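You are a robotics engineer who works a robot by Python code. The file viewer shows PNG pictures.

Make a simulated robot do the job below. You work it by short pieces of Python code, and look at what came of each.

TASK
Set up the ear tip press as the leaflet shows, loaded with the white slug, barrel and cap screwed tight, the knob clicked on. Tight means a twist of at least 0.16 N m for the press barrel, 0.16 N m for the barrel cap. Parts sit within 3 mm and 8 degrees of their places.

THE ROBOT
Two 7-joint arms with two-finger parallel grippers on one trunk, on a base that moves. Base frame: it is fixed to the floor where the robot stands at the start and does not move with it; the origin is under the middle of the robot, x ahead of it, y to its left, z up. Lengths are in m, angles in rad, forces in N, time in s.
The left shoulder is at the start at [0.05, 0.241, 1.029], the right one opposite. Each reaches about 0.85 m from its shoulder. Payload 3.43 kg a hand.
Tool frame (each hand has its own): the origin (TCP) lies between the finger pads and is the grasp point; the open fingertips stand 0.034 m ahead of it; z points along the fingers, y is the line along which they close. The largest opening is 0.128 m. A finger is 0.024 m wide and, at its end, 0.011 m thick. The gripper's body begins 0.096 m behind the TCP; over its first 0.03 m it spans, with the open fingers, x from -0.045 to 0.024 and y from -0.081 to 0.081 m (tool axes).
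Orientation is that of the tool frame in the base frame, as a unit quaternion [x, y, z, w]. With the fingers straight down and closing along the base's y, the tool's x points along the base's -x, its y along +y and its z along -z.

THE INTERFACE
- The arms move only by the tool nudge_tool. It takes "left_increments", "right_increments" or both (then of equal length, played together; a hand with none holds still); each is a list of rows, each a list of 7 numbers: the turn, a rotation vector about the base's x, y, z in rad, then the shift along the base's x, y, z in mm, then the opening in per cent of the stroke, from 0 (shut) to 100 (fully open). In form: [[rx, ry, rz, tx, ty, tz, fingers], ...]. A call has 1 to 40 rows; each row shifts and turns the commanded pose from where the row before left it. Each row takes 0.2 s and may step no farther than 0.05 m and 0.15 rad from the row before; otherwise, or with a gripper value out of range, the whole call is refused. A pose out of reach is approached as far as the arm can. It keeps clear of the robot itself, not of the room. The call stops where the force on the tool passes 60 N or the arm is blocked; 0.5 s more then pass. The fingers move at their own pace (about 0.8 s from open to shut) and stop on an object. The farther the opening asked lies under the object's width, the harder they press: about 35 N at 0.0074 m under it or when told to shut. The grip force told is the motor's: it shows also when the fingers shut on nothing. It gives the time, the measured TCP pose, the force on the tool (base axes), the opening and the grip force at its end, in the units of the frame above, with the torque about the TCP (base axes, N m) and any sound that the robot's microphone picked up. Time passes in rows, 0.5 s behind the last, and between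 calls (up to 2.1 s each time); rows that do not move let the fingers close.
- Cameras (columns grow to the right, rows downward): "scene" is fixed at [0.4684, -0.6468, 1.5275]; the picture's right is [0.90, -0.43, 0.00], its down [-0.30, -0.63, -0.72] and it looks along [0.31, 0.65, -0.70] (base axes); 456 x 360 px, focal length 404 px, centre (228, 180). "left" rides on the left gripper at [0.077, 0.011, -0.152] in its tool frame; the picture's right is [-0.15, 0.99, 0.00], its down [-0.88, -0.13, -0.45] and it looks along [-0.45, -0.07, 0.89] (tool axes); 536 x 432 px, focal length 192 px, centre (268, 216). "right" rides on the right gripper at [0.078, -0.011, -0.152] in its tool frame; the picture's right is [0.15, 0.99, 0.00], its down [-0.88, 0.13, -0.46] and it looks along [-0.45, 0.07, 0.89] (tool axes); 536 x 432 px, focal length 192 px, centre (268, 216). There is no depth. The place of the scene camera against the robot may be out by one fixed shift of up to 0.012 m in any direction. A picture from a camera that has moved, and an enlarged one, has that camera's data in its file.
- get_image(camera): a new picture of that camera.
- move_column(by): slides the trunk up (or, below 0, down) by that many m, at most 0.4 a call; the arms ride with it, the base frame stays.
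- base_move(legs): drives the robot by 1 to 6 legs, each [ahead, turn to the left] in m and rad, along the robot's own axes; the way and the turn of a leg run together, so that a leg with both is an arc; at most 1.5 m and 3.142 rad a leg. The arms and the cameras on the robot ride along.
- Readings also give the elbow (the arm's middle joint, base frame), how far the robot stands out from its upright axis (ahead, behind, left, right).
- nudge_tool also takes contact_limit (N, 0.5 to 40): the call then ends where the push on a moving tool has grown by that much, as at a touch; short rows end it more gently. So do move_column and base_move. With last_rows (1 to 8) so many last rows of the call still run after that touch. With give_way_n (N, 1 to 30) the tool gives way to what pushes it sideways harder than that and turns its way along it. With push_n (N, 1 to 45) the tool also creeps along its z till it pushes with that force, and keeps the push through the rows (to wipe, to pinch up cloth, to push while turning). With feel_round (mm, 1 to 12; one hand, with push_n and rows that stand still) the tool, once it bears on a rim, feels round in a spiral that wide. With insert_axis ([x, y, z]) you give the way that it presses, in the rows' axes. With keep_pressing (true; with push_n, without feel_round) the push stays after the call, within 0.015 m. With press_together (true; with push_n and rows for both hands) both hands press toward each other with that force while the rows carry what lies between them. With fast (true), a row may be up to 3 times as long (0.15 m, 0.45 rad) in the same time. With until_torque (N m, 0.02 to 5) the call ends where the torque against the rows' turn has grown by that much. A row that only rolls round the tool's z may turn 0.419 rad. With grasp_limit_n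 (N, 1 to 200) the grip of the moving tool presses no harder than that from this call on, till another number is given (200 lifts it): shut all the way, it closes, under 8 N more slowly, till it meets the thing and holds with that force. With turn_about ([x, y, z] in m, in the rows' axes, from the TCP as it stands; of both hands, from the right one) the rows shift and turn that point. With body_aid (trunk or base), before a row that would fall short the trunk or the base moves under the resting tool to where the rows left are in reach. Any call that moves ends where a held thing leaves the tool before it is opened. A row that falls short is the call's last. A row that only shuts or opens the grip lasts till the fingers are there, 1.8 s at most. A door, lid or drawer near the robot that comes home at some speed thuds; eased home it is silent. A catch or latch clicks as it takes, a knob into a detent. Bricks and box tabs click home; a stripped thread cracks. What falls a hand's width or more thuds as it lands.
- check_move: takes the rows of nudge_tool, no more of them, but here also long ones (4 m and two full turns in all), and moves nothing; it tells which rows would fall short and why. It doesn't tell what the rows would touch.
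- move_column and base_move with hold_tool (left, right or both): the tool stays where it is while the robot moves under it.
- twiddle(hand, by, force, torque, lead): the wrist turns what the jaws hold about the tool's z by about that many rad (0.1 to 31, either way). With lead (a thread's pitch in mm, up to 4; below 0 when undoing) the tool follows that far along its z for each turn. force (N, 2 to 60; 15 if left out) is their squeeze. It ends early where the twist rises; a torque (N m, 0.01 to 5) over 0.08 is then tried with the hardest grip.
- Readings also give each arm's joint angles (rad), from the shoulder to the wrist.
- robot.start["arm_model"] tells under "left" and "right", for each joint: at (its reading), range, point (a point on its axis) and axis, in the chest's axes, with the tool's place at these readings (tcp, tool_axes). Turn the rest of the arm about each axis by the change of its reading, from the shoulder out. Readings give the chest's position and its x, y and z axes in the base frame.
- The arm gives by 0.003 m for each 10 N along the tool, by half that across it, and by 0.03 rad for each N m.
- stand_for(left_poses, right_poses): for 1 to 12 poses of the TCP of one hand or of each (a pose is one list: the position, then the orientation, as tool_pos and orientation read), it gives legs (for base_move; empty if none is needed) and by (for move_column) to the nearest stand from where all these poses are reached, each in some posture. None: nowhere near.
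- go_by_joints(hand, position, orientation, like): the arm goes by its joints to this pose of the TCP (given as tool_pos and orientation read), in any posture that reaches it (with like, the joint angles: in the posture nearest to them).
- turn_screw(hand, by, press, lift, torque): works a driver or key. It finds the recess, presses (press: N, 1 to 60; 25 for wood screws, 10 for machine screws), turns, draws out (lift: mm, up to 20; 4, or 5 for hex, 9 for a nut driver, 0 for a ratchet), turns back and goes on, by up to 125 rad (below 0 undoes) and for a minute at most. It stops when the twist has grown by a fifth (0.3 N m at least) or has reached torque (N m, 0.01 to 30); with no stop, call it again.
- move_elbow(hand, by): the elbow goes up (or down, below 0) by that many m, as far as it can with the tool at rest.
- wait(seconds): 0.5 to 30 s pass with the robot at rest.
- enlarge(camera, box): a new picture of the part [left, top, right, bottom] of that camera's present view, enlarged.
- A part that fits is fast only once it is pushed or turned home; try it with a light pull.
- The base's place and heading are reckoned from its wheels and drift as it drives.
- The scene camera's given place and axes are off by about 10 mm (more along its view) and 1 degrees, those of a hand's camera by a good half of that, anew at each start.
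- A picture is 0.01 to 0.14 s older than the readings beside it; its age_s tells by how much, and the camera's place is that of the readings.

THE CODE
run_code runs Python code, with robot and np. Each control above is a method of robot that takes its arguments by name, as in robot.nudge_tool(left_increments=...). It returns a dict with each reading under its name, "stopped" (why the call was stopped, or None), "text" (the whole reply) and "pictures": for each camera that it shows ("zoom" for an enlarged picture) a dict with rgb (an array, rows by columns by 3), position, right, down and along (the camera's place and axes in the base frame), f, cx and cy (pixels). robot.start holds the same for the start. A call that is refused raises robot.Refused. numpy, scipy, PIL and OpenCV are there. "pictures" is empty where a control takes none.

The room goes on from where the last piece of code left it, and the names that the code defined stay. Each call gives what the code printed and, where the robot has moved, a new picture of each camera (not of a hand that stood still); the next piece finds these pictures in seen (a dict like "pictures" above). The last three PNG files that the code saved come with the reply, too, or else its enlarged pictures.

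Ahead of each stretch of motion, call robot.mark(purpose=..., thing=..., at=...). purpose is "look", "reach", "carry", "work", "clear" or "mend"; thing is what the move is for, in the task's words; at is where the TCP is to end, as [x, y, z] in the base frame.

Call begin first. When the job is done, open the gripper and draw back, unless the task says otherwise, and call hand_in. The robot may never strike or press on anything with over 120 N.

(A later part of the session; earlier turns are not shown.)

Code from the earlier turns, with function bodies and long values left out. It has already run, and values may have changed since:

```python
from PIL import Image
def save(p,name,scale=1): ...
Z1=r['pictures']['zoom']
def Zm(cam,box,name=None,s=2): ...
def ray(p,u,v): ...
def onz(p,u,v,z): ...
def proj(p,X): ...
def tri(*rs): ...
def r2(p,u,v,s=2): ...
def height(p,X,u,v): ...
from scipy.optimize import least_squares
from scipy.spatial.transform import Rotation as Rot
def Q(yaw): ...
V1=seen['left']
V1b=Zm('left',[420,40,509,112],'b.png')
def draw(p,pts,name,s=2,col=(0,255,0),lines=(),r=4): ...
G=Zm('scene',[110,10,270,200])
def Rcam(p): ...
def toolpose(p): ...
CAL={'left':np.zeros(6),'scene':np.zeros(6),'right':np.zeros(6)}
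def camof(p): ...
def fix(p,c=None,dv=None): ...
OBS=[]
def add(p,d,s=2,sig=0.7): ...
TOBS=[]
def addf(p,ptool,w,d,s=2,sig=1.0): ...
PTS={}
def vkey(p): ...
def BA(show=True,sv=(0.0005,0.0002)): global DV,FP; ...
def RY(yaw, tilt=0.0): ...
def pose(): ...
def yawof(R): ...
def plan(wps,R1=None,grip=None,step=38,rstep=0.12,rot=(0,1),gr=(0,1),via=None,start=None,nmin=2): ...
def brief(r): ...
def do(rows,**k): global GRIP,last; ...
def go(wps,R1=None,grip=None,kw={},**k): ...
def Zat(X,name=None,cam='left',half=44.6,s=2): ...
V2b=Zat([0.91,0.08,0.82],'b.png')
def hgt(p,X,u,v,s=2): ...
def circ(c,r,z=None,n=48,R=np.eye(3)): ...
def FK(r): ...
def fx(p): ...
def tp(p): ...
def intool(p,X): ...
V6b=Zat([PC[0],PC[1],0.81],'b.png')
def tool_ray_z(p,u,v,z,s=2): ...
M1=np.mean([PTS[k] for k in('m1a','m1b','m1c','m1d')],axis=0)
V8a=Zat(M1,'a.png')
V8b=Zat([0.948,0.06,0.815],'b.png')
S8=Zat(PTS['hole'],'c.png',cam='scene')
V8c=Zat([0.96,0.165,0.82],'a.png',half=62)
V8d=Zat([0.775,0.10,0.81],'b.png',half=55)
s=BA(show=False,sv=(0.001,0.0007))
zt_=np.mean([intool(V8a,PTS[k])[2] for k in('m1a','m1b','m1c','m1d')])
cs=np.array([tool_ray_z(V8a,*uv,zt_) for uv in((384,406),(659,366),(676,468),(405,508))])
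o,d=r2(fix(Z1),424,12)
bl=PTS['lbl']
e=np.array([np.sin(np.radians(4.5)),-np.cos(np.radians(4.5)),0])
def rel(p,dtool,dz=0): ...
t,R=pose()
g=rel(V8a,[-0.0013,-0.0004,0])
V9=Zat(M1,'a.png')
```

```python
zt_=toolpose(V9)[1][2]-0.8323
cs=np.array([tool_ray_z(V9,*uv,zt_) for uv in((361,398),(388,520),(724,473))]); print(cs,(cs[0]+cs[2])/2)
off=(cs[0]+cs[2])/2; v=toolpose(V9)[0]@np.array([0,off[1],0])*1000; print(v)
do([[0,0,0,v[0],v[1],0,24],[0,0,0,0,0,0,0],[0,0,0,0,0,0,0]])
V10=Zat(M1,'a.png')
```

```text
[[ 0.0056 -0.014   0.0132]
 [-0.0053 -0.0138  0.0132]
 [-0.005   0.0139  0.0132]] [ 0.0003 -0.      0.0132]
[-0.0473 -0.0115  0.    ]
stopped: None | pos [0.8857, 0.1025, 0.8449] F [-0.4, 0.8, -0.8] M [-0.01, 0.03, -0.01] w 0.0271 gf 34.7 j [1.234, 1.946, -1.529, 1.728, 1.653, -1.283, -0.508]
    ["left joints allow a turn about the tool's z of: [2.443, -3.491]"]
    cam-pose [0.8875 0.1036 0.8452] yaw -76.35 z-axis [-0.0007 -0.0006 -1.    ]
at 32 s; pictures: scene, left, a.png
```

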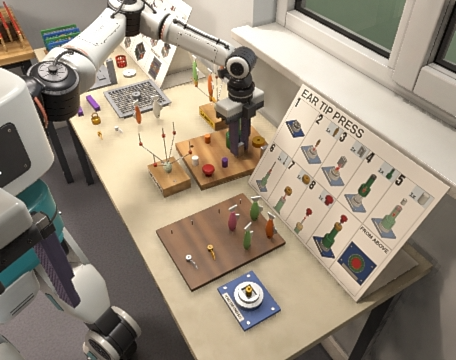

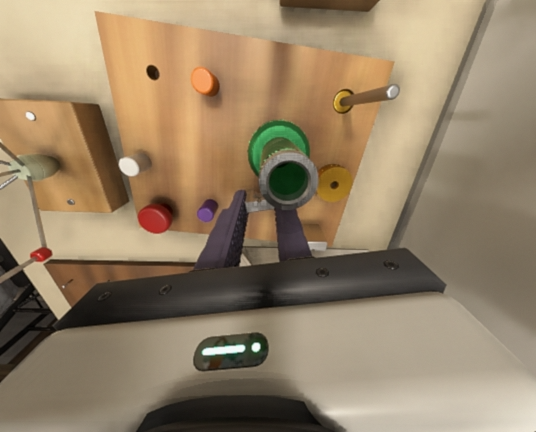

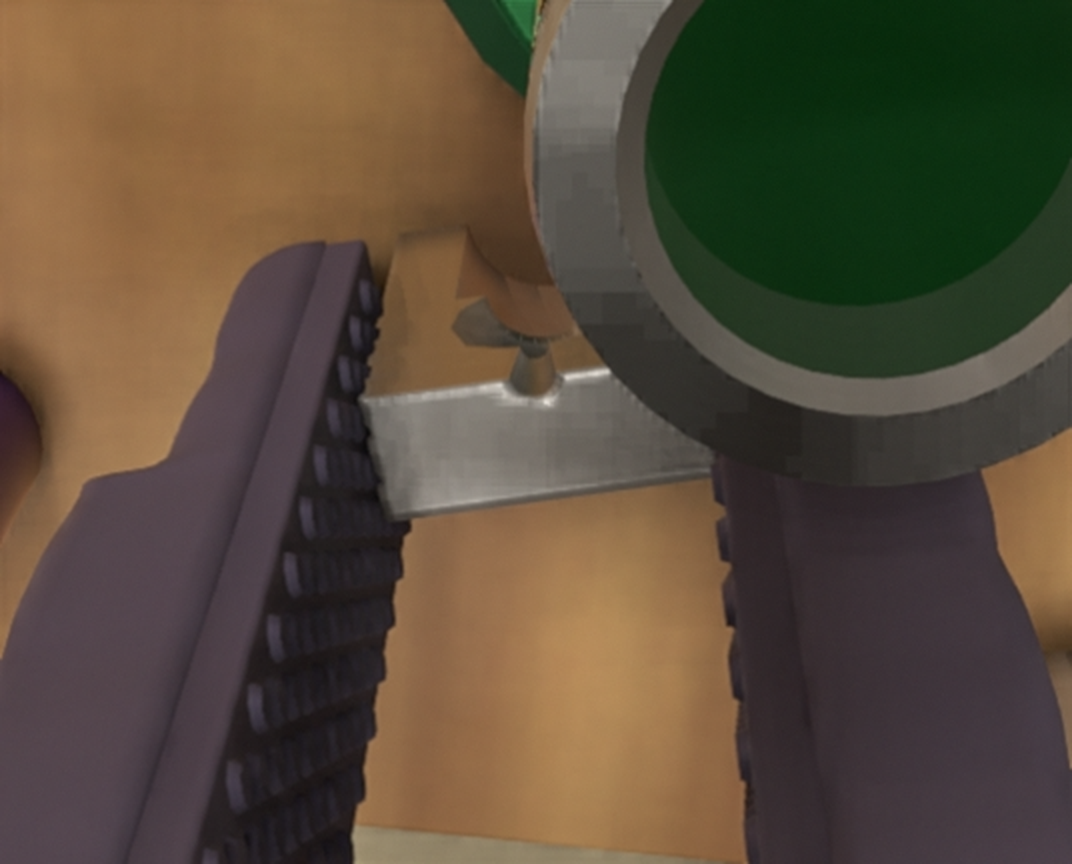

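```python
V10b=Zat([0.948,0.06,0.815],'c.png')
ang=np.radians(3.5); ex=np.array([np.cos(ang),np.sin(ang),0]); ey=np.array([-np.sin(ang),np.cos(ang),0])
PC=np.array([0.6924,-0.3023,0.8035]); T=PC+ex*0.0068
robot.mark(purpose='carry',thing='first mould half',at=[T[0],T[1],0.8465])
t,R=pose()
go([[t[0],t[1],0.875],[t[0]-0.004,t[1]-0.003,0.91],[0.83,0.04,0.965],[0.77,-0.10,0.97],[T[0]+0.008,T[1]+0.03,0.935],[T[0],T[1],0.883]],RY(3.5),grip=0,rot=(0.2,0.85))
V11=Zat(PC,'a.png'); V11b=Zat(PC,half=60); S11=Zat(PC+[0,0,0.015],'b.png',cam='scene')
```

```text
23 rows
stopped: None | pos [0.6982, -0.3035, 0.8819] F [0.2, -0.5, -0.4] M [0.0, 0.01, -0.01] w 0.0271 gf 35.1 j [1.274, 0.801, -1.197, 1.634, 1.375, -1.738, 1.894]
    ["left joints allow a turn about the tool's z of: [4.887, -1.047]"]
    cam-pose [ 0.6982 -0.3039  0.8818] yaw 3.58 z-axis [-0.0021  0.0001 -1.    ]
at 37 s; pictures: scene, left, c.png, a.png, b.png
```

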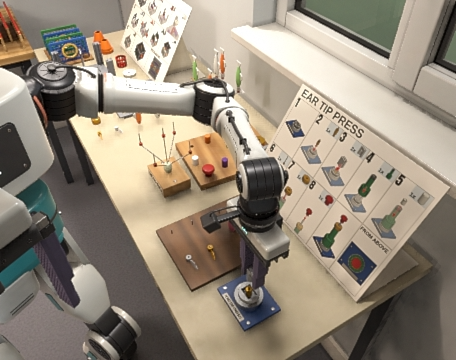

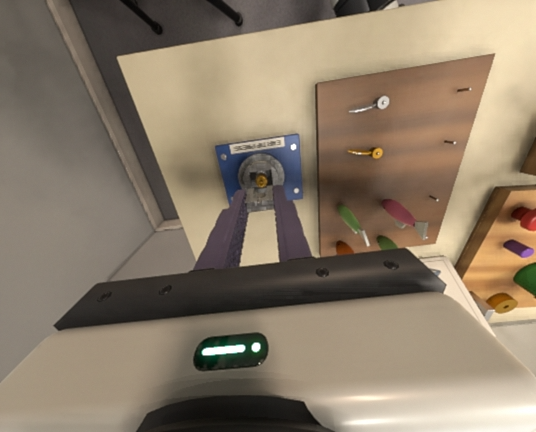

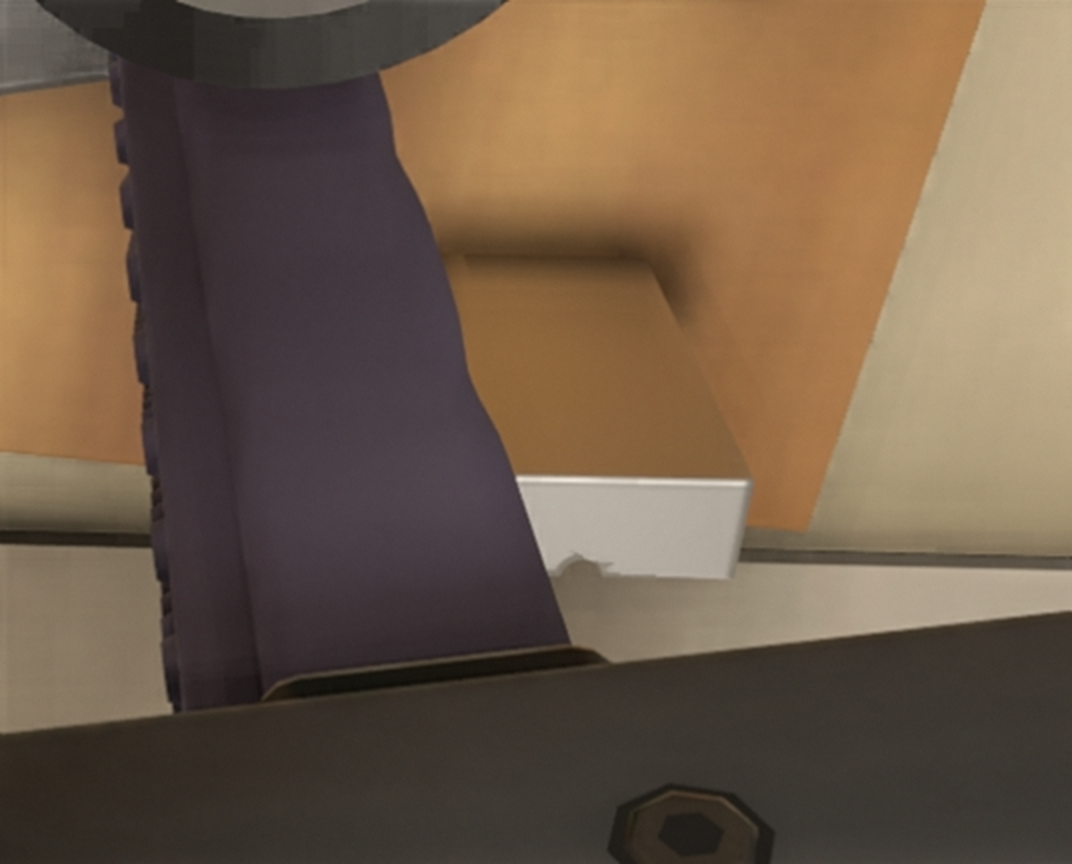

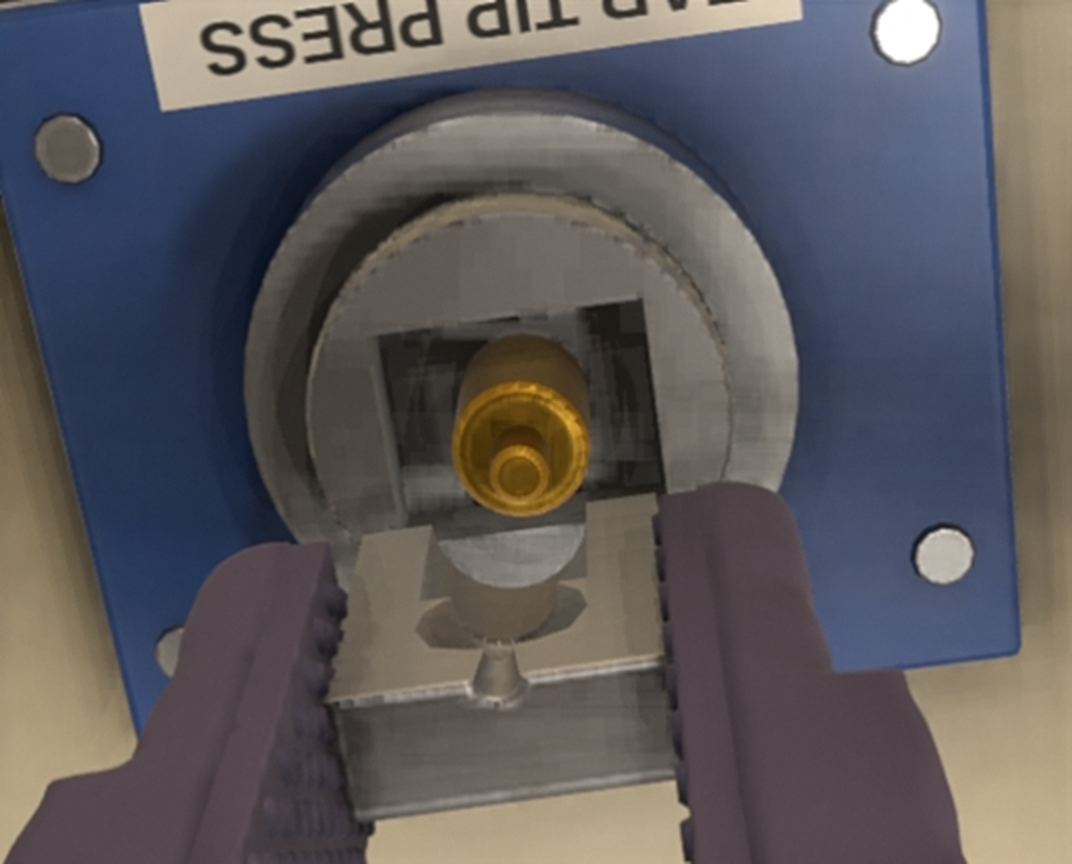

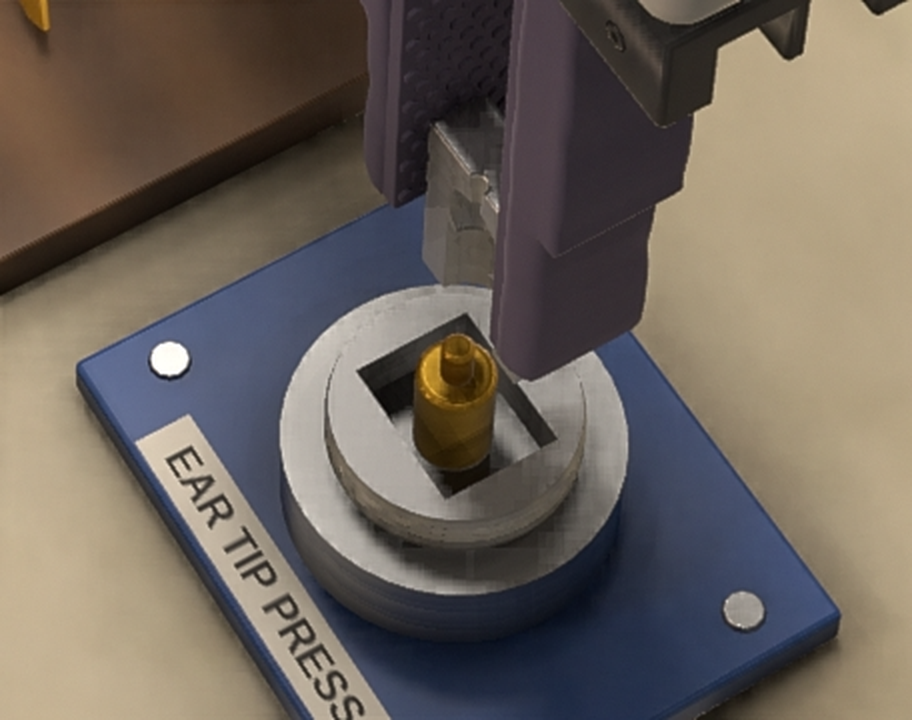

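```python
def BA(show=True,sv=(0.0007,0.0007)):
    global FP,DV,BP
    names=sorted({o[1] for o in OBS})
    names=[n for n in names if len({vkey(o[0]) for o in OBS if o[1]==n})>1]
    obs=[o for o in OBS if o[1] in names]
    vs=sorted({vkey(o[0]) for o in obs if camof(o[0])=='left'})
    X0=[PTS[n] if n in PTS else tri(*[ray(fix(o[0]),o[2],o[3]) for o in obs if o[1]==n])[0] for n in names]
    ni={n:i for i,n in enumerate(names)}; vi={v:i for i,v in enumerate(vs)}
    pics={id(o[0]):o[0] for o in obs}; pics.update({id(o[0]):o[0] for o in TOBS})
    pk={i:vkey(p) for i,p in pics.items()}
    TP=[toolpose(o[1]) for o in TOBS]
    x0=np.r_[CAL['left'],CAL['scene'],CAL['right'],FP,np.ravel([DV.get(v,np.zeros(6)) for v in vs]),np.ravel(X0),BP]
    nv=21+6*len(vs); ne=nv+3*len(names)
    grp={}
    for k,o in enumerate(obs): grp.setdefault(id(o[0]),[]).append(k)
    oi=np.array([ni[o[1]] for o in obs]); uv=np.array([o[2:4] for o in obs]); sg=np.array([o[4] for o in obs])
    def res(x):
        C={'left':x[:6],'scene':x[6:12],'right':x[12:18]}; fp=x[18:21]; dv=x[21:nv].reshape(-1,6); X=x[nv:ne].reshape(-1,3); bp=x[ne:]
        out=np.zeros((len(obs),2))
        for i,ks in grp.items():
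            p=pics[i]; q=fix(p,C[camof(p)],dv[vi[pk[i]]] if pk[i] in vi else None)
            Y=X[oi[ks]]-q['position']; z=Y@q['along']; out[ks]=np.c_[q['cx']+q['f']*(Y@q['right'])/z,q['cy']+q['f']*(Y@q['down'])/z]
        r=[((out-uv)/sg[:,None]).ravel()]
        for (p,ptl,w,sx,sy,u,v,sg_),(R,t) in zip(TOBS,TP):
            P=t+R@np.array([sx*(0.012+fp[0]),sy*(w/2+fp[1]),0.034+fp[2]])
            r.append((proj(fix(p,C[camof(p)]),P)-[u,v])/sg_)
        r+= [x[:3]/0.012,x[3:6]/0.006,x[6:9]/0.02,x[9:12]/0.015,x[12:15]/0.012,x[15:18]/0.006,(fp-[0,0.0007,0])/0.0007,(dv/np.r_[[sv[0]]*3,[sv[1]]*3]).ravel()]
        for n,P in basemodel(bp).items(): r.append((X[ni[n]]-P)/0.00008)
        return np.concatenate(r)
    s=least_squares(res,x0,x_scale=0.001,loss='soft_l1',f_scale=2.0); x=s.x
    CAL['left'],CAL['scene'],CAL['right']=x[:6].copy(),x[6:12].copy(),x[12:18].copy(); FP=x[18:21]; DV={v:x[21+6*i:27+6*i] for v,i in vi.items()}; BP=x[ne:].copy()
    for n,i in ni.items(): PTS[n]=x[nv+3*i:nv+3*i+3].copy()
    r=s.fun[:2*len(obs)].reshape(-1,2)
    print('left',CAL['left'],'fp',FP,'rms',np.sqrt((r**2).mean()).round(2)); print('BP',BP,'yaw',np.degrees(BP[2]))
    for o,rr in zip(obs,r):
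        if np.linalg.norm(rr)>2.2: print('  big',o[1],camof(o[0]),o[2:4],rr)
    return s
def basemodel(bp):
    cx,cy,a,sa,sb,zs,pc,pd,zt,zf=bp; e1=np.array([np.cos(a),np.sin(a),0]); e2=np.array([-np.sin(a),np.cos(a),0]); c=np.array([cx,cy,0]); k=np.array([0,0,1.])
    return {'A':c-sa*e1+sb*e2+zs*k,'B':c+sa*e1+sb*e2+zs*k,'C':c+sa*e1-sb*e2+zs*k,'D':c-sa*e1-sb*e2+zs*k,
      'nl':c-pc*e1+pd*e2+zt*k,'fl':c+pc*e1+pd*e2+zt*k,'fr':c+pc*e1-pd*e2+zt*k,'nr':c-pc*e1-pd*e2+zt*k,'hole':c+zf*k}
BP=np.array([0.6925,-0.3024,0.061,0.03,0.046,0.7783,0.0112,0.0142,0.8033,0.7935])
add(V11,{'A':(906,30),'B':(943,554),'D':(67,148),'nl':(641,298),'nr':(376,334),'pin2':(519,475)})
add(S11,{'nl':(357,370),'fl':(467,314),'fr':(557,440),'nr':(450,495),'A':(169,359),'C':(743,610),'pin2':(458,347)})
add(V10b,{'m2d':(752,479),'m2b':(730,579),'bfr':(808,530)}); 
s=BA()
def boxpts(dim): 
    a,b,h=dim  # thickness, width, height; origin at bottom centre, z down as the tool's
    return {k:np.array(v) for k,v in {'tf-':(a/2,-b/2,-h),'tf+':(a/2,b/2,-h),'tb-':(-a/2,-b/2,-h),'tb+':(-a/2,b/2,-h),'bf-':(a/2,-b/2,0),'bf+':(a/2,b/2,0),'bb-':(-a/2,-b/2,0),'bb+':(-a/2,b/2,0)}.items()}
def fitbox(views,x0,sig0,dim0=(0.01085,0.0277,0.040)):
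    def res(x):
        Rb=Rot.from_rotvec(x[3:6]).as_matrix(); B=boxpts(x[6:9]); r=[]
        for p,R,t,d,sg in views:
            for k,(u,v) in d.items(): r.append((proj(p,t+R@(x[:3]+Rb@B[k]))-[u/2,v/2])/sg)
        r.append((x[:6]-x0)/sig0); r.append((x[6:9]-dim0)/0.0003); return np.concatenate(r)
    s=least_squares(res,np.r_[x0,dim0],x_scale=0.001); print('box',s.x,'res',s.fun.round(1)); return s.x
R,t=tp(V11)
hb=fitbox([(fx(V11),R,t,{'tf-':(327,702),'tb-':(358,820),'bf-':(361,534),'bf+':(656,493)},0.7),(fix(S11),R,t,{'tf+':(428,123),'bf+':(422,259)},2.5)],np.array([0.0003,0,0.0528,0,0,0]),np.array([0.002,0.001,0.0005,0.01,0.01,0.01]))
Hb=t+R@hb[:3]; ex=np.array([np.cos(BP[2]),np.sin(BP[2]),0]); ey=np.array([-ex[1],ex[0],0]); PC=np.array([BP[0],BP[1],BP[8]])
print('half bottom in pocket axes',(Hb-PC)@ex,(Hb-PC)@ey,(Hb-PC)[2],'pin',(PTS['pin2']-PC)@ex,(PTS['pin2']-PC)@ey)
Rh=R@Rot.from_rotvec(hb[3:6]).as_matrix(); print('yaw',yawof(Rot.from_matrix(Rh)),Rh[:,2])
```

```text
left [ 0.0011  0.0171 -0.0023  0.0042  0.004  -0.0036] fp [-0.0004  0.0008  0.0001] rms 0.56
BP [ 0.6924 -0.3027  0.0602  0.03    0.046   0.7778  0.0112  0.0141  0.8028  0.7932] yaw 3.4478445408044855
  big nr left (192.0, 169.5) [-2.3659  0.1553]
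  big nr left (188.0, 167.0) [-3.3352  1.241 ]
  big nr scene (225.0, 247.5) [-3.8495  1.5518]
box [ 0.0003 -0.      0.0529  0.0116  0.0023 -0.0068  0.0107  0.028   0.0399] res [ 1.6 -0.6 -2.1  0.7  1.1  0.5 -0.6 -0.8  0.3 -0.9  0.1 -0.3  0.  -0.   0.2  1.2  0.2 -0.7 -0.5  0.9 -0.4]
half bottom in pocket axes 0.006099962795869072 -0.0008514840265715493 0.027067290821493395 pin -0.0001788352065519794 4.6304051455377844e-05
yaw 3.9854783513033865 [-0.0034 -0.0113 -0.9999]
at 37 s; pictures: none, as the robot has not moved
```

```python
OBS[:]=[o for o in OBS if not(o[1]=='nr' and (o[0] is V11 or o[0] is V6b or o[0] is S11))]
s=BA()
R,t=tp(V11)
hb=fitbox([(fx(V11),R,t,{'tf-':(327,702),'tb-':(358,820),'bf-':(361,534),'bf+':(656,493)},0.7)],np.array([0.0003,0,0.0528,0,0,0]),np.array([0.002,0.001,0.0005,0.003,0.01,0.003]))
def axes():
    global ex,ey,PC
    ex=np.array([np.cos(BP[2]),np.sin(BP[2]),0]); ey=np.array([-ex[1],ex[0],0]); PC=np.array([BP[0],BP[1],BP[8]])
def inpocket(X): axes(); d=np.array(X)-PC; return np.array([d@ex,d@ey,d[2]])*1000
Hb=t+R@hb[:3]; print('half bottom',inpocket(Hb),'pin',inpocket(PTS['pin2']))
Rh=R@Rot.from_rotvec(hb[3:6]).as_matrix(); print('yaw',yawof(Rot.from_matrix(Rh)),Rh[:,2])
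def boxlines(R,t,hb):
    Rb=Rot.from_rotvec(hb[3:6]).as_matrix(); B={k:t+R@(hb[:3]+Rb@v) for k,v in boxpts(hb[6:9]).items()}
    return [[B[k] for k in('tf-','tf+','tb+','tb-','tf-','bf-','bf+','bb+','bb-','bf-')],[B['tf+'],B['bf+']]]
def pocketlines():
    m=basemodel(BP); return [[m[k] for k in('nl','fl','fr','nr','nl')]]
draw(fx(V11),[],'a.png',lines=boxlines(R,t,hb)+pocketlines()); draw(fix(S11),[],'b.png',lines=boxlines(R,t,hb)+pocketlines())
```

```text
left [ 0.001   0.0159 -0.0027  0.0045  0.004  -0.0036] fp [-0.0004  0.0008  0.0001] rms 0.41
BP [ 0.6923 -0.3028  0.0604  0.03    0.046   0.778   0.0112  0.0142  0.803   0.7934] yaw 3.4599518217201037
box [ 0.0003  0.      0.0529  0.0059  0.0063 -0.0023  0.0107  0.0278  0.0398] res [ 1.1 -0.4 -3.   0.8  2.4 -0.3 -0.2 -0.1  0.   0.   0.2  2.   0.6 -0.8 -0.4  0.4 -0.8]
half bottom [ 6.1834 -0.5661 26.6838] pin [-0.101   0.2212 18.0265]
yaw 3.7267644795640433 [-0.0078 -0.006  -1.    ]
at 37 s; pictures: a.png, b.png
```

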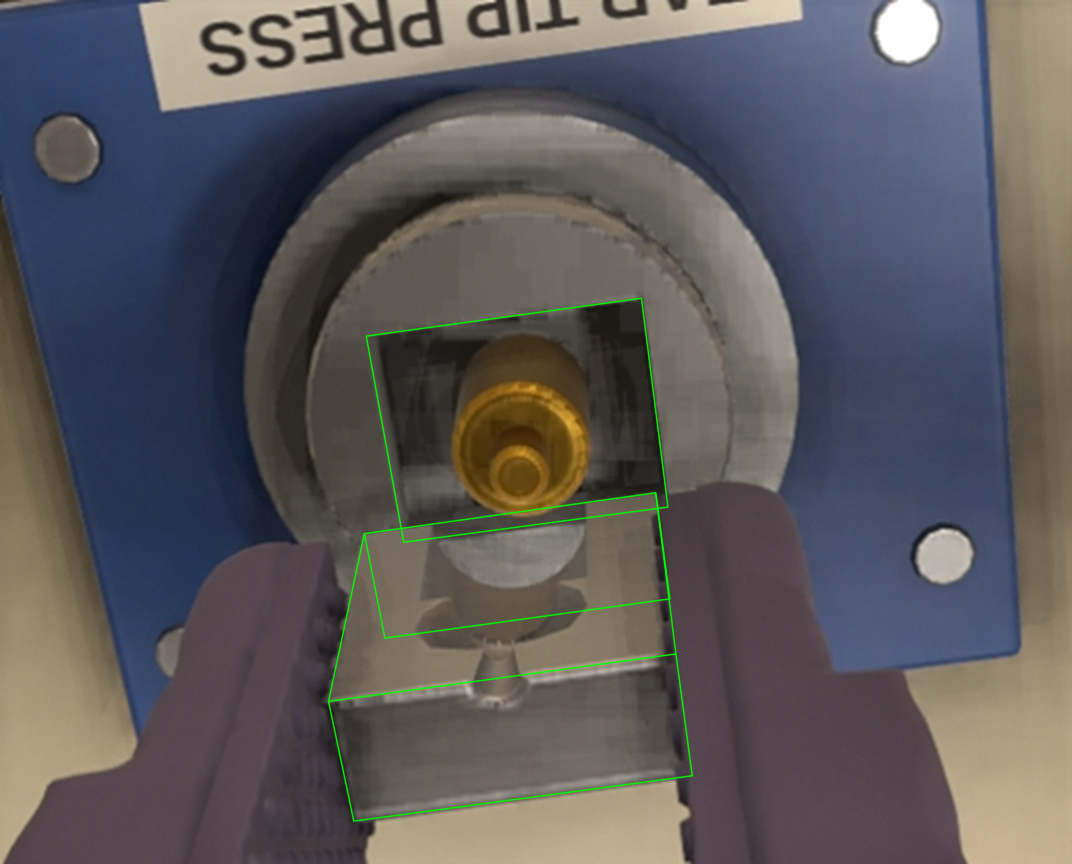

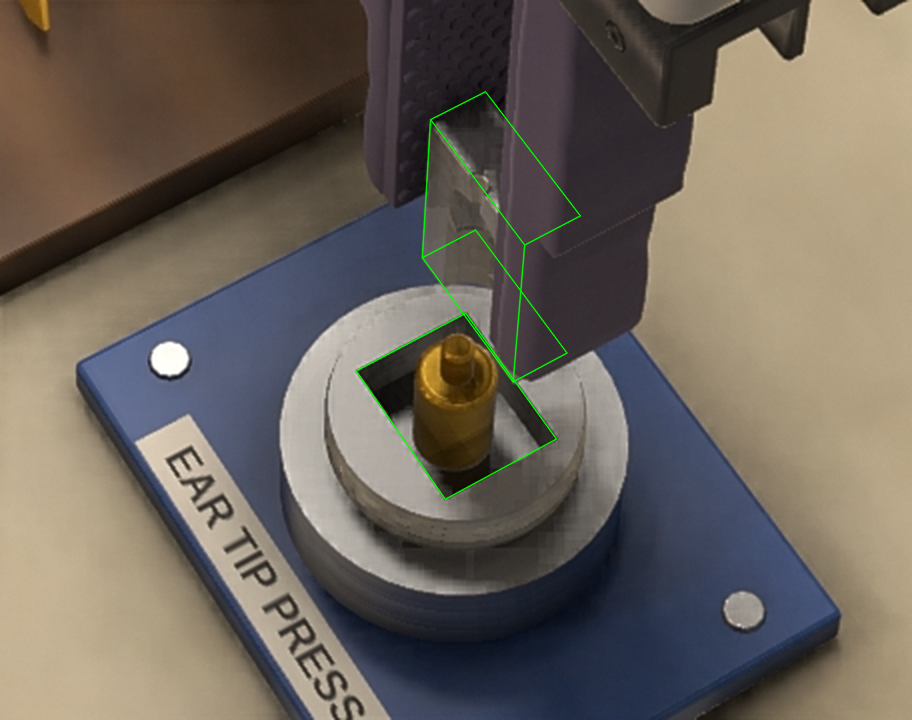

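```python
def pv(a,b,z): v=ex*a+ey*b; return [float(v[0]),float(v[1]),float(z)]
do([[0,0,-0.003]+pv(-0.2,0.55,-6)+[0],[0,0,0,0,0,-7,0],[0,0,0,0,0,-6,0],[0,0,0,0,0,-5.5,0]],contact_limit=3)
V12=Zat(PC,'a.png'); V12b=Zat(PC,'b.png',half=60); S12=Zat(PC+[0,0,0.015],'c.png',cam='scene')
```

```text
stopped: None | pos [0.6984, -0.3025, 0.8576] F [0.5, 0.1, -0.2] M [0.04, -0.01, 0.0] w 0.0271 gf 34.5 j [1.229, 0.801, -1.211, 1.63, 1.342, -1.693, 1.888]
    ["left joints allow a turn about the tool's z of: [4.887, -1.047]"]
    cam-pose [ 0.6982 -0.3022  0.8588] yaw 3.64 z-axis [-0.0024  0.002  -1.    ]
at 38 s; pictures: scene, left, a.png, b.png, c.png
```

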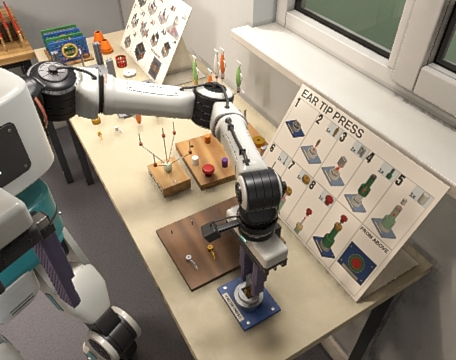

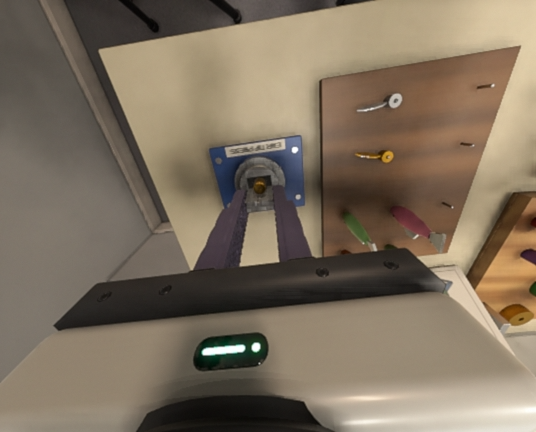

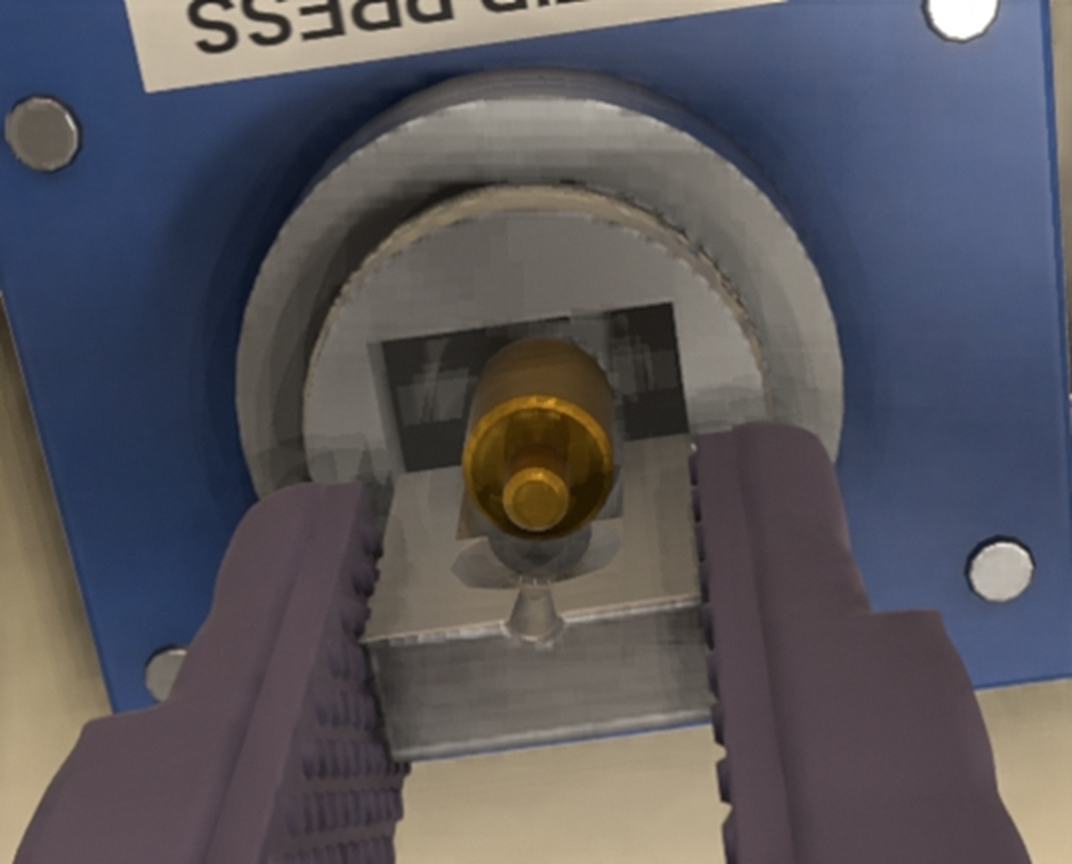

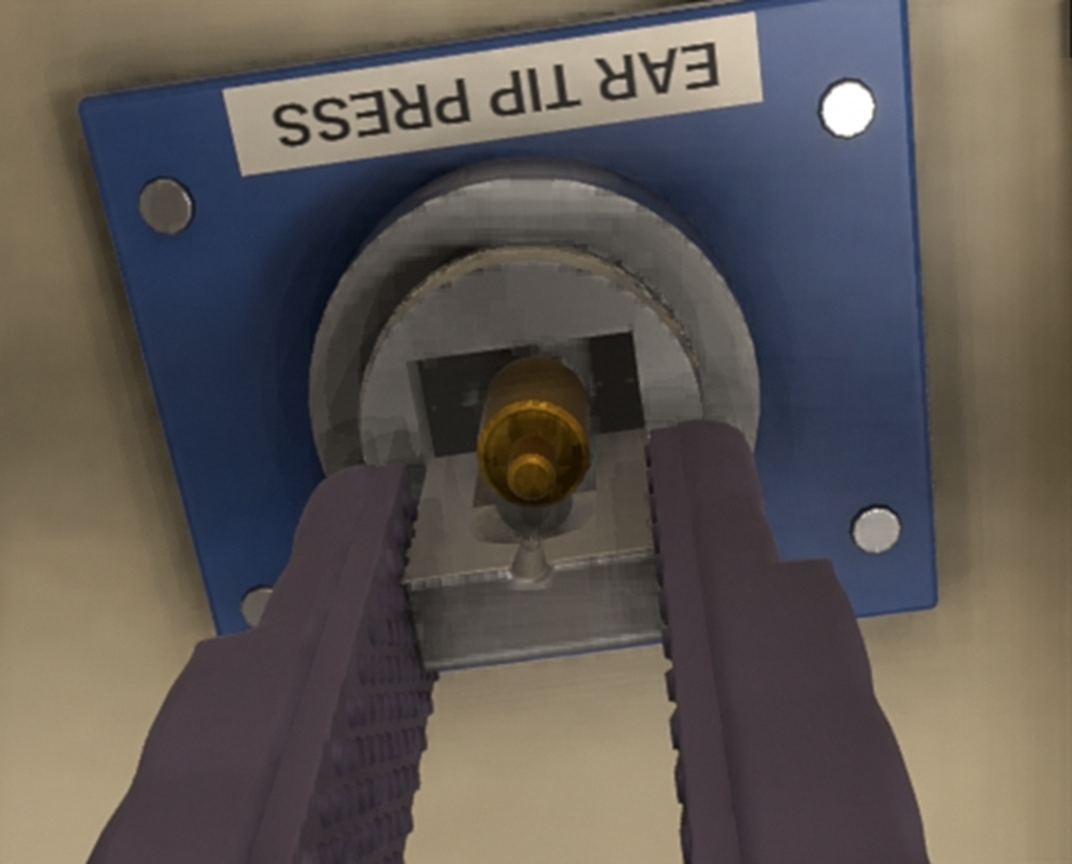

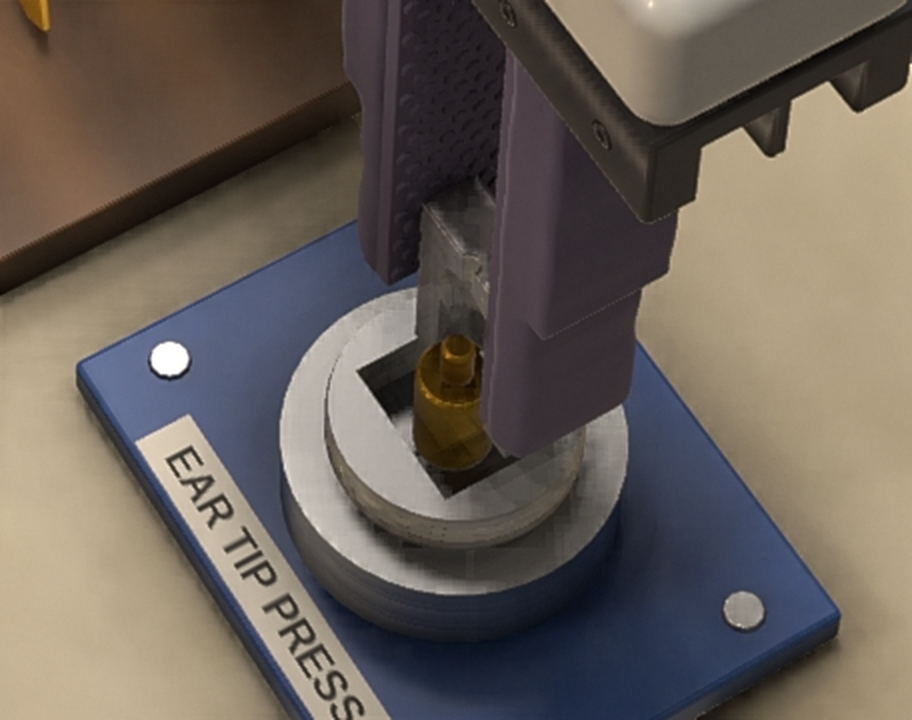

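```python
add(V12,{'B':(1000,569),'D':(41,132),'nl':(673,302),'nr':(369,345),'pin2':(537,499)}); add(V12b,{'A':(847,107)})
s=BA(); axes()
R,t=tp(V12); Hb=t+R@hb[:3]; print('half bottom',inpocket(Hb),'pin',inpocket(PTS['pin2']),t)
Rh=R@Rot.from_rotvec(hb[3:6]).as_matrix(); print('yaw',yawof(Rot.from_matrix(Rh)),Rh[:,2])
B=boxlines(R,t,hb); print('scene corner',proj(fix(S12),B[1][0])*2,proj(fix(S12),B[1][1])*2)
draw(fx(V12),[],'a.png',lines=boxlines(R,t,hb)+pocketlines()); draw(fix(S12),[],'b.png',lines=boxlines(R,t,hb)+pocketlines())
```

```text
left [ 0.0007  0.0157 -0.0024  0.0045  0.0039 -0.0035] fp [-0.0004  0.0008  0.0001] rms 0.41
BP [ 0.6922 -0.3029  0.0605  0.03    0.046   0.7781  0.0112  0.0143  0.8031  0.7935] yaw 3.4663601659112264
half bottom [6.329  0.6549 2.1762] pin [-0.0909  0.2893 17.9094] [ 0.6989 -0.302   0.8582]
yaw 3.763402317120238 [-0.0082 -0.004  -1.    ]
scene corner [423.275  199.3051] [415.1046 331.4426]
at 38 s; pictures: a.png, b.png
```

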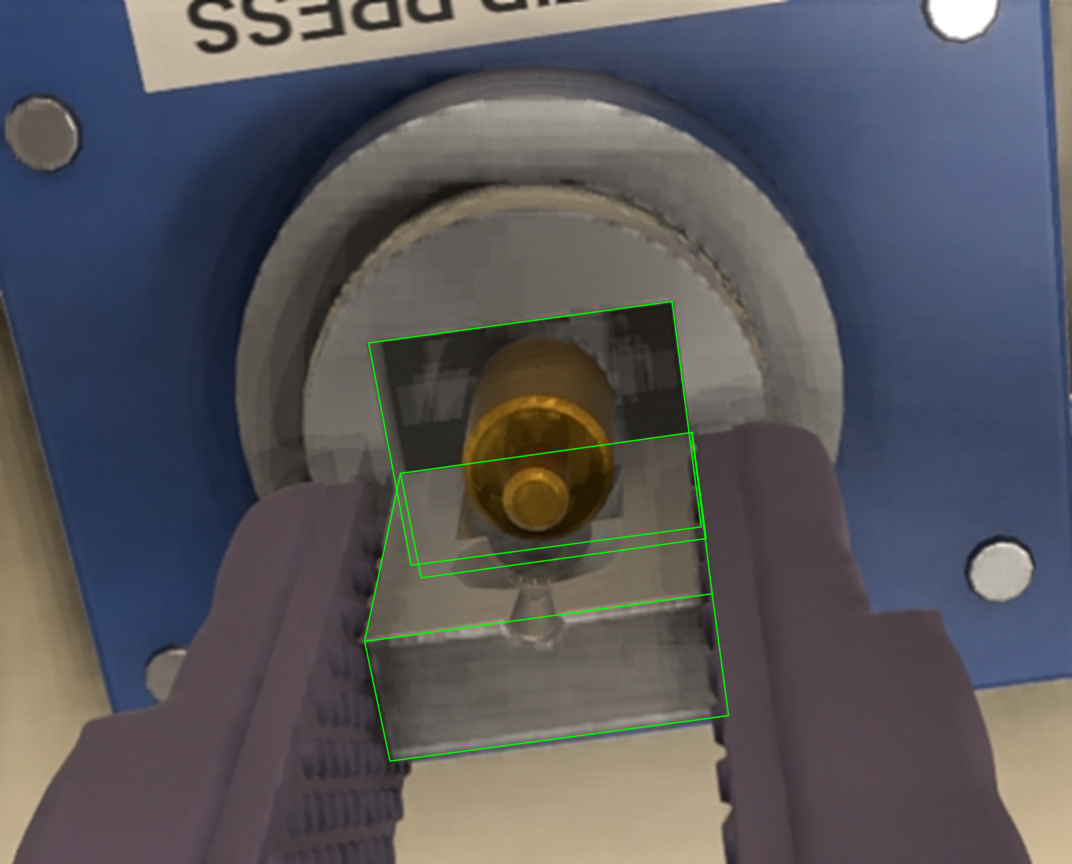

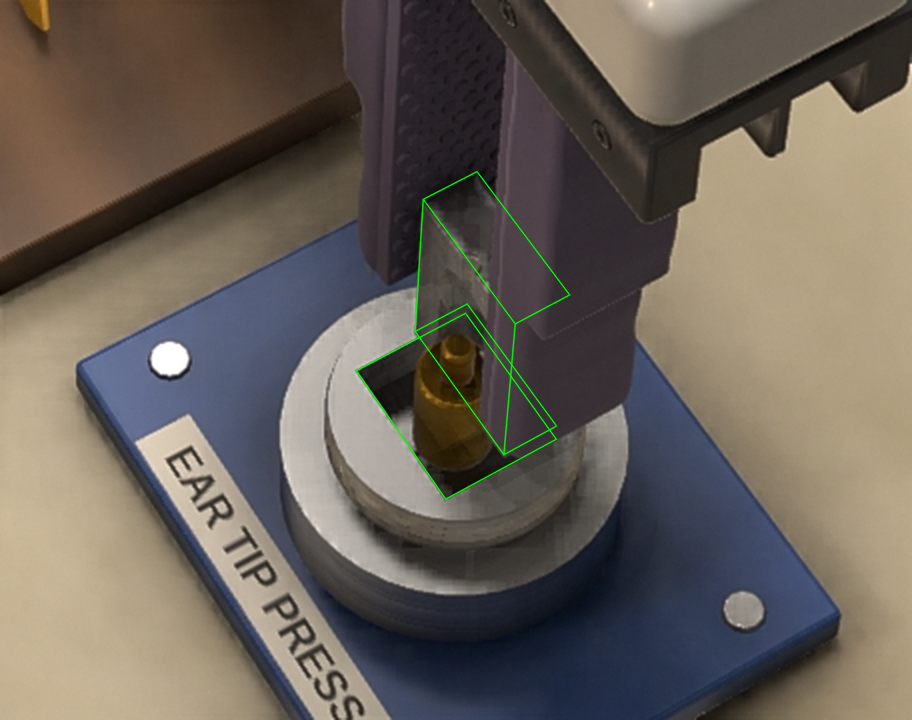

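```python
do([[0,0,-0.003]+pv(-0.8,-0.5,-0.5)+[0],[0,0,0,0,0,-1.5,0],[0,0,0,0,0,-1.5,0]]+[[0,0,0,0,0,-2.5,0]]*3+[[0,0,0,0,0,-1.2,0]]*2,contact_limit=3.5)
V13=Zat(PC,'a.png'); S13=Zat(PC+[0,0,0.015],'c.png',cam='scene')
```

```text
stopped: stopped in row 8 (left hand): the force on the tool changed by as much as was asked; the commanded pose now lies on the row's line, as far along as the tool got | pos [0.6984, -0.3028, 0.847] F [0.0, 0.0, 0.1] M [0.01, 0.01, 0.02] w 0.0271 gf 35.2 j [1.21, 0.799, -1.216, 1.623, 1.326, -1.672, 1.885]
    ["left joints allow a turn about the tool's z of: [4.887, -1.047]", "stopped in row 8 (left hand): the force on the tool changed by as much as was asked; the commanded pose now lies on the row's line, as far along as the tool got"]
    cam-pose [ 0.6993 -0.3027  0.8461] yaw 3.49 z-axis [-0.0007  0.0018 -1.    ]
at 41 s; pictures: scene, left, a.png, c.png
```

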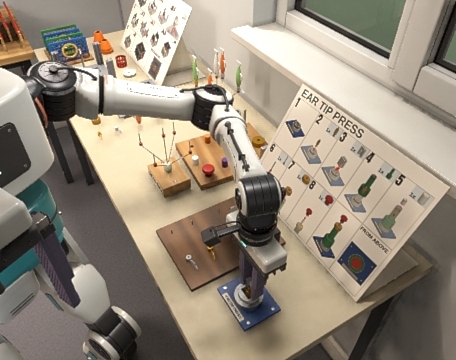

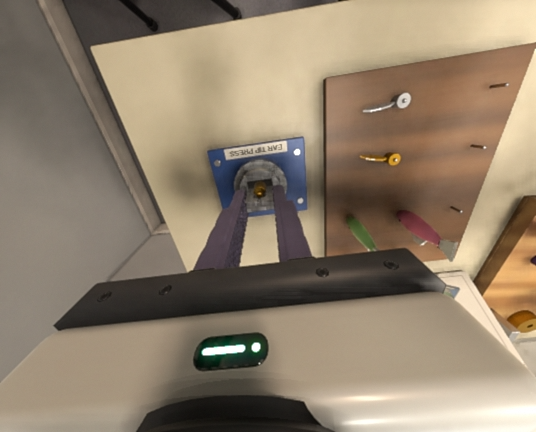

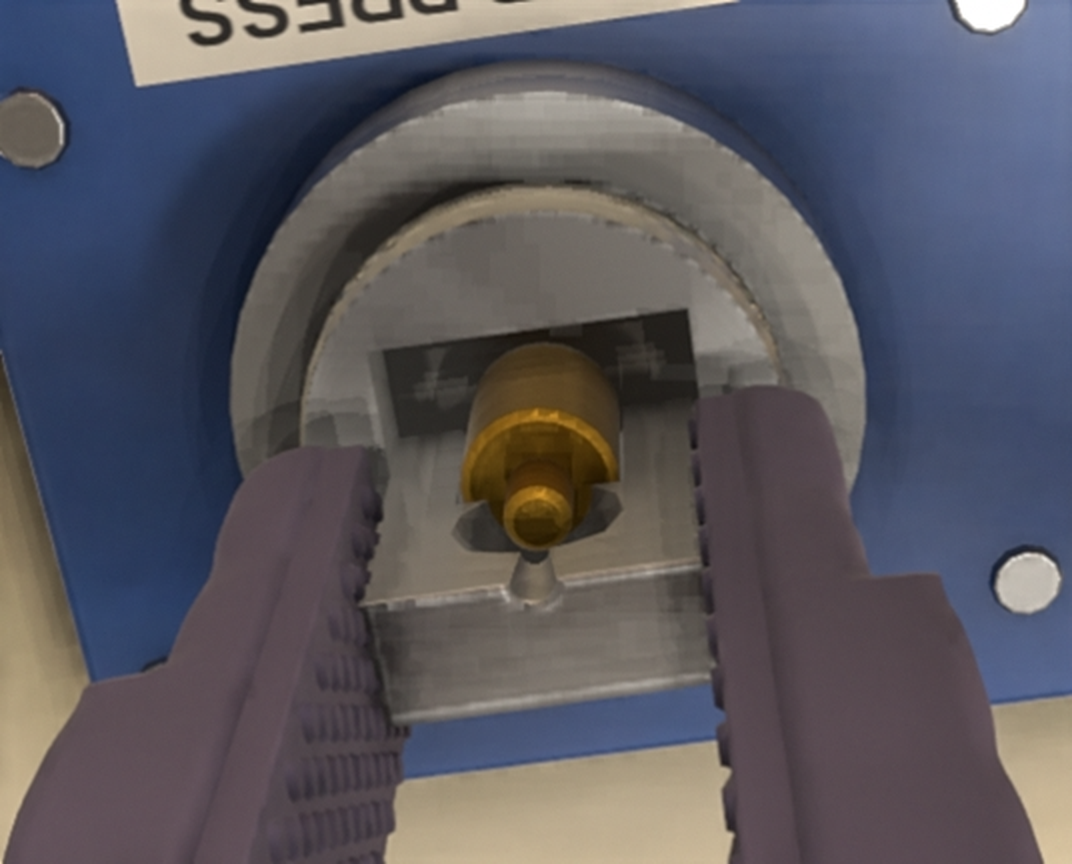

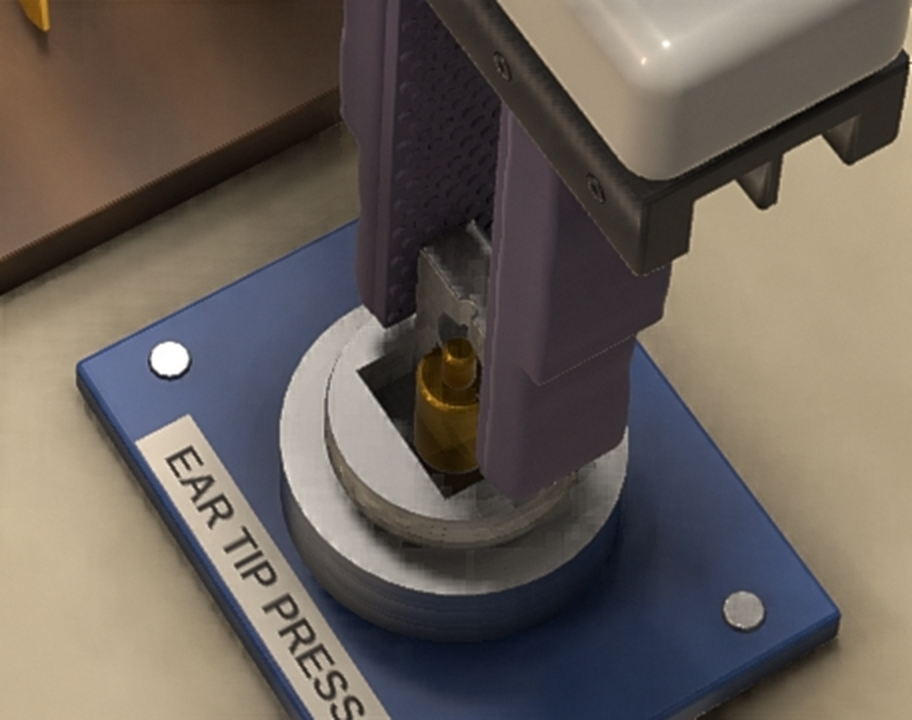

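```python
add(V13,{'B':(1027,580),'D':(26,127),'nl':(689,309),'nr':(370,353),'pin3':(538,520)}); add(S13,{'pin3':(459,352)})
s=BA(); axes()
R,t=tp(V13); Hb=t+R@hb[:3]; print('half bottom',inpocket(Hb),'pin',inpocket(PTS['pin3']),inpocket(PTS['pin2']),t)
for k in('m2a','m2b','m2c','m2d','m2a0','m2c0','m2d0'): print(k,PTS.get(k))
```

```text
left [ 0.0003  0.0162 -0.0026  0.0044  0.0039 -0.0036] fp [-0.0004  0.0008  0.0001] rms 0.42
BP [ 0.6924 -0.3028  0.0605  0.03    0.046   0.7781  0.0112  0.0142  0.8032  0.7935] yaw 3.4687502202485985
half bottom [  5.6153  -0.3696 -10.1559] pin [-0.0902 -0.4271 17.4819] [-0.1222  0.2724 17.939 ] [ 0.6984 -0.303   0.846 ]
m2a [0.9364 0.0548 0.8308]
m2b [0.9631 0.0562 0.8319]
m2c [0.9341 0.0648 0.8326]
m2d [0.9626 0.067  0.8316]
m2a0 [0.9357 0.0545 0.7922]
m2c0 [0.935 0.065 0.792]
m2d0 None
at 41 s; pictures: none, as the robot has not moved
```

```python
print('table back edge',onz(fx(V8c),500,432,0.773),onz(fx(V8c),536,325,0.773))
o1,d1=r2(fix(G),922,107,3); _,d2=r2(fix(G),1368,365,3); n=np.cross(d1,d2)
print('sill corner ray at z',[onz(fix(G),922/3,107/3,z) for z in(0.95,1.0,1.05,1.1)])
print('sill edge ray at z',[onz(fix(G),1368/3,365/3,z) for z in(0.95,1.0,1.05,1.1)])
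Zm('scene',[215,0,365,120],'a.png')
Image.fromarray(V1['rgb']).resize((1072,864),Image.LANCZOS).save('b.png')
```

```text
table back edge [1.0757 0.0981 0.773 ] [1.0738 0.1359 0.773 ]
sill corner ray at z [array([1.1023, 0.565 , 0.95  ]), array([1.0469, 0.4591, 1.    ]), array([0.9916, 0.3532, 1.05  ]), array([0.9363, 0.2473, 1.1   ])]
sill edge ray at z [array([1.1587, 0.1714, 0.95  ]), array([1.0986, 0.0989, 1.    ]), array([1.0385, 0.0265, 1.05  ]), array([ 0.9784, -0.046 ,  1.1   ])]
at 41 s; pictures: a.png, b.png
```

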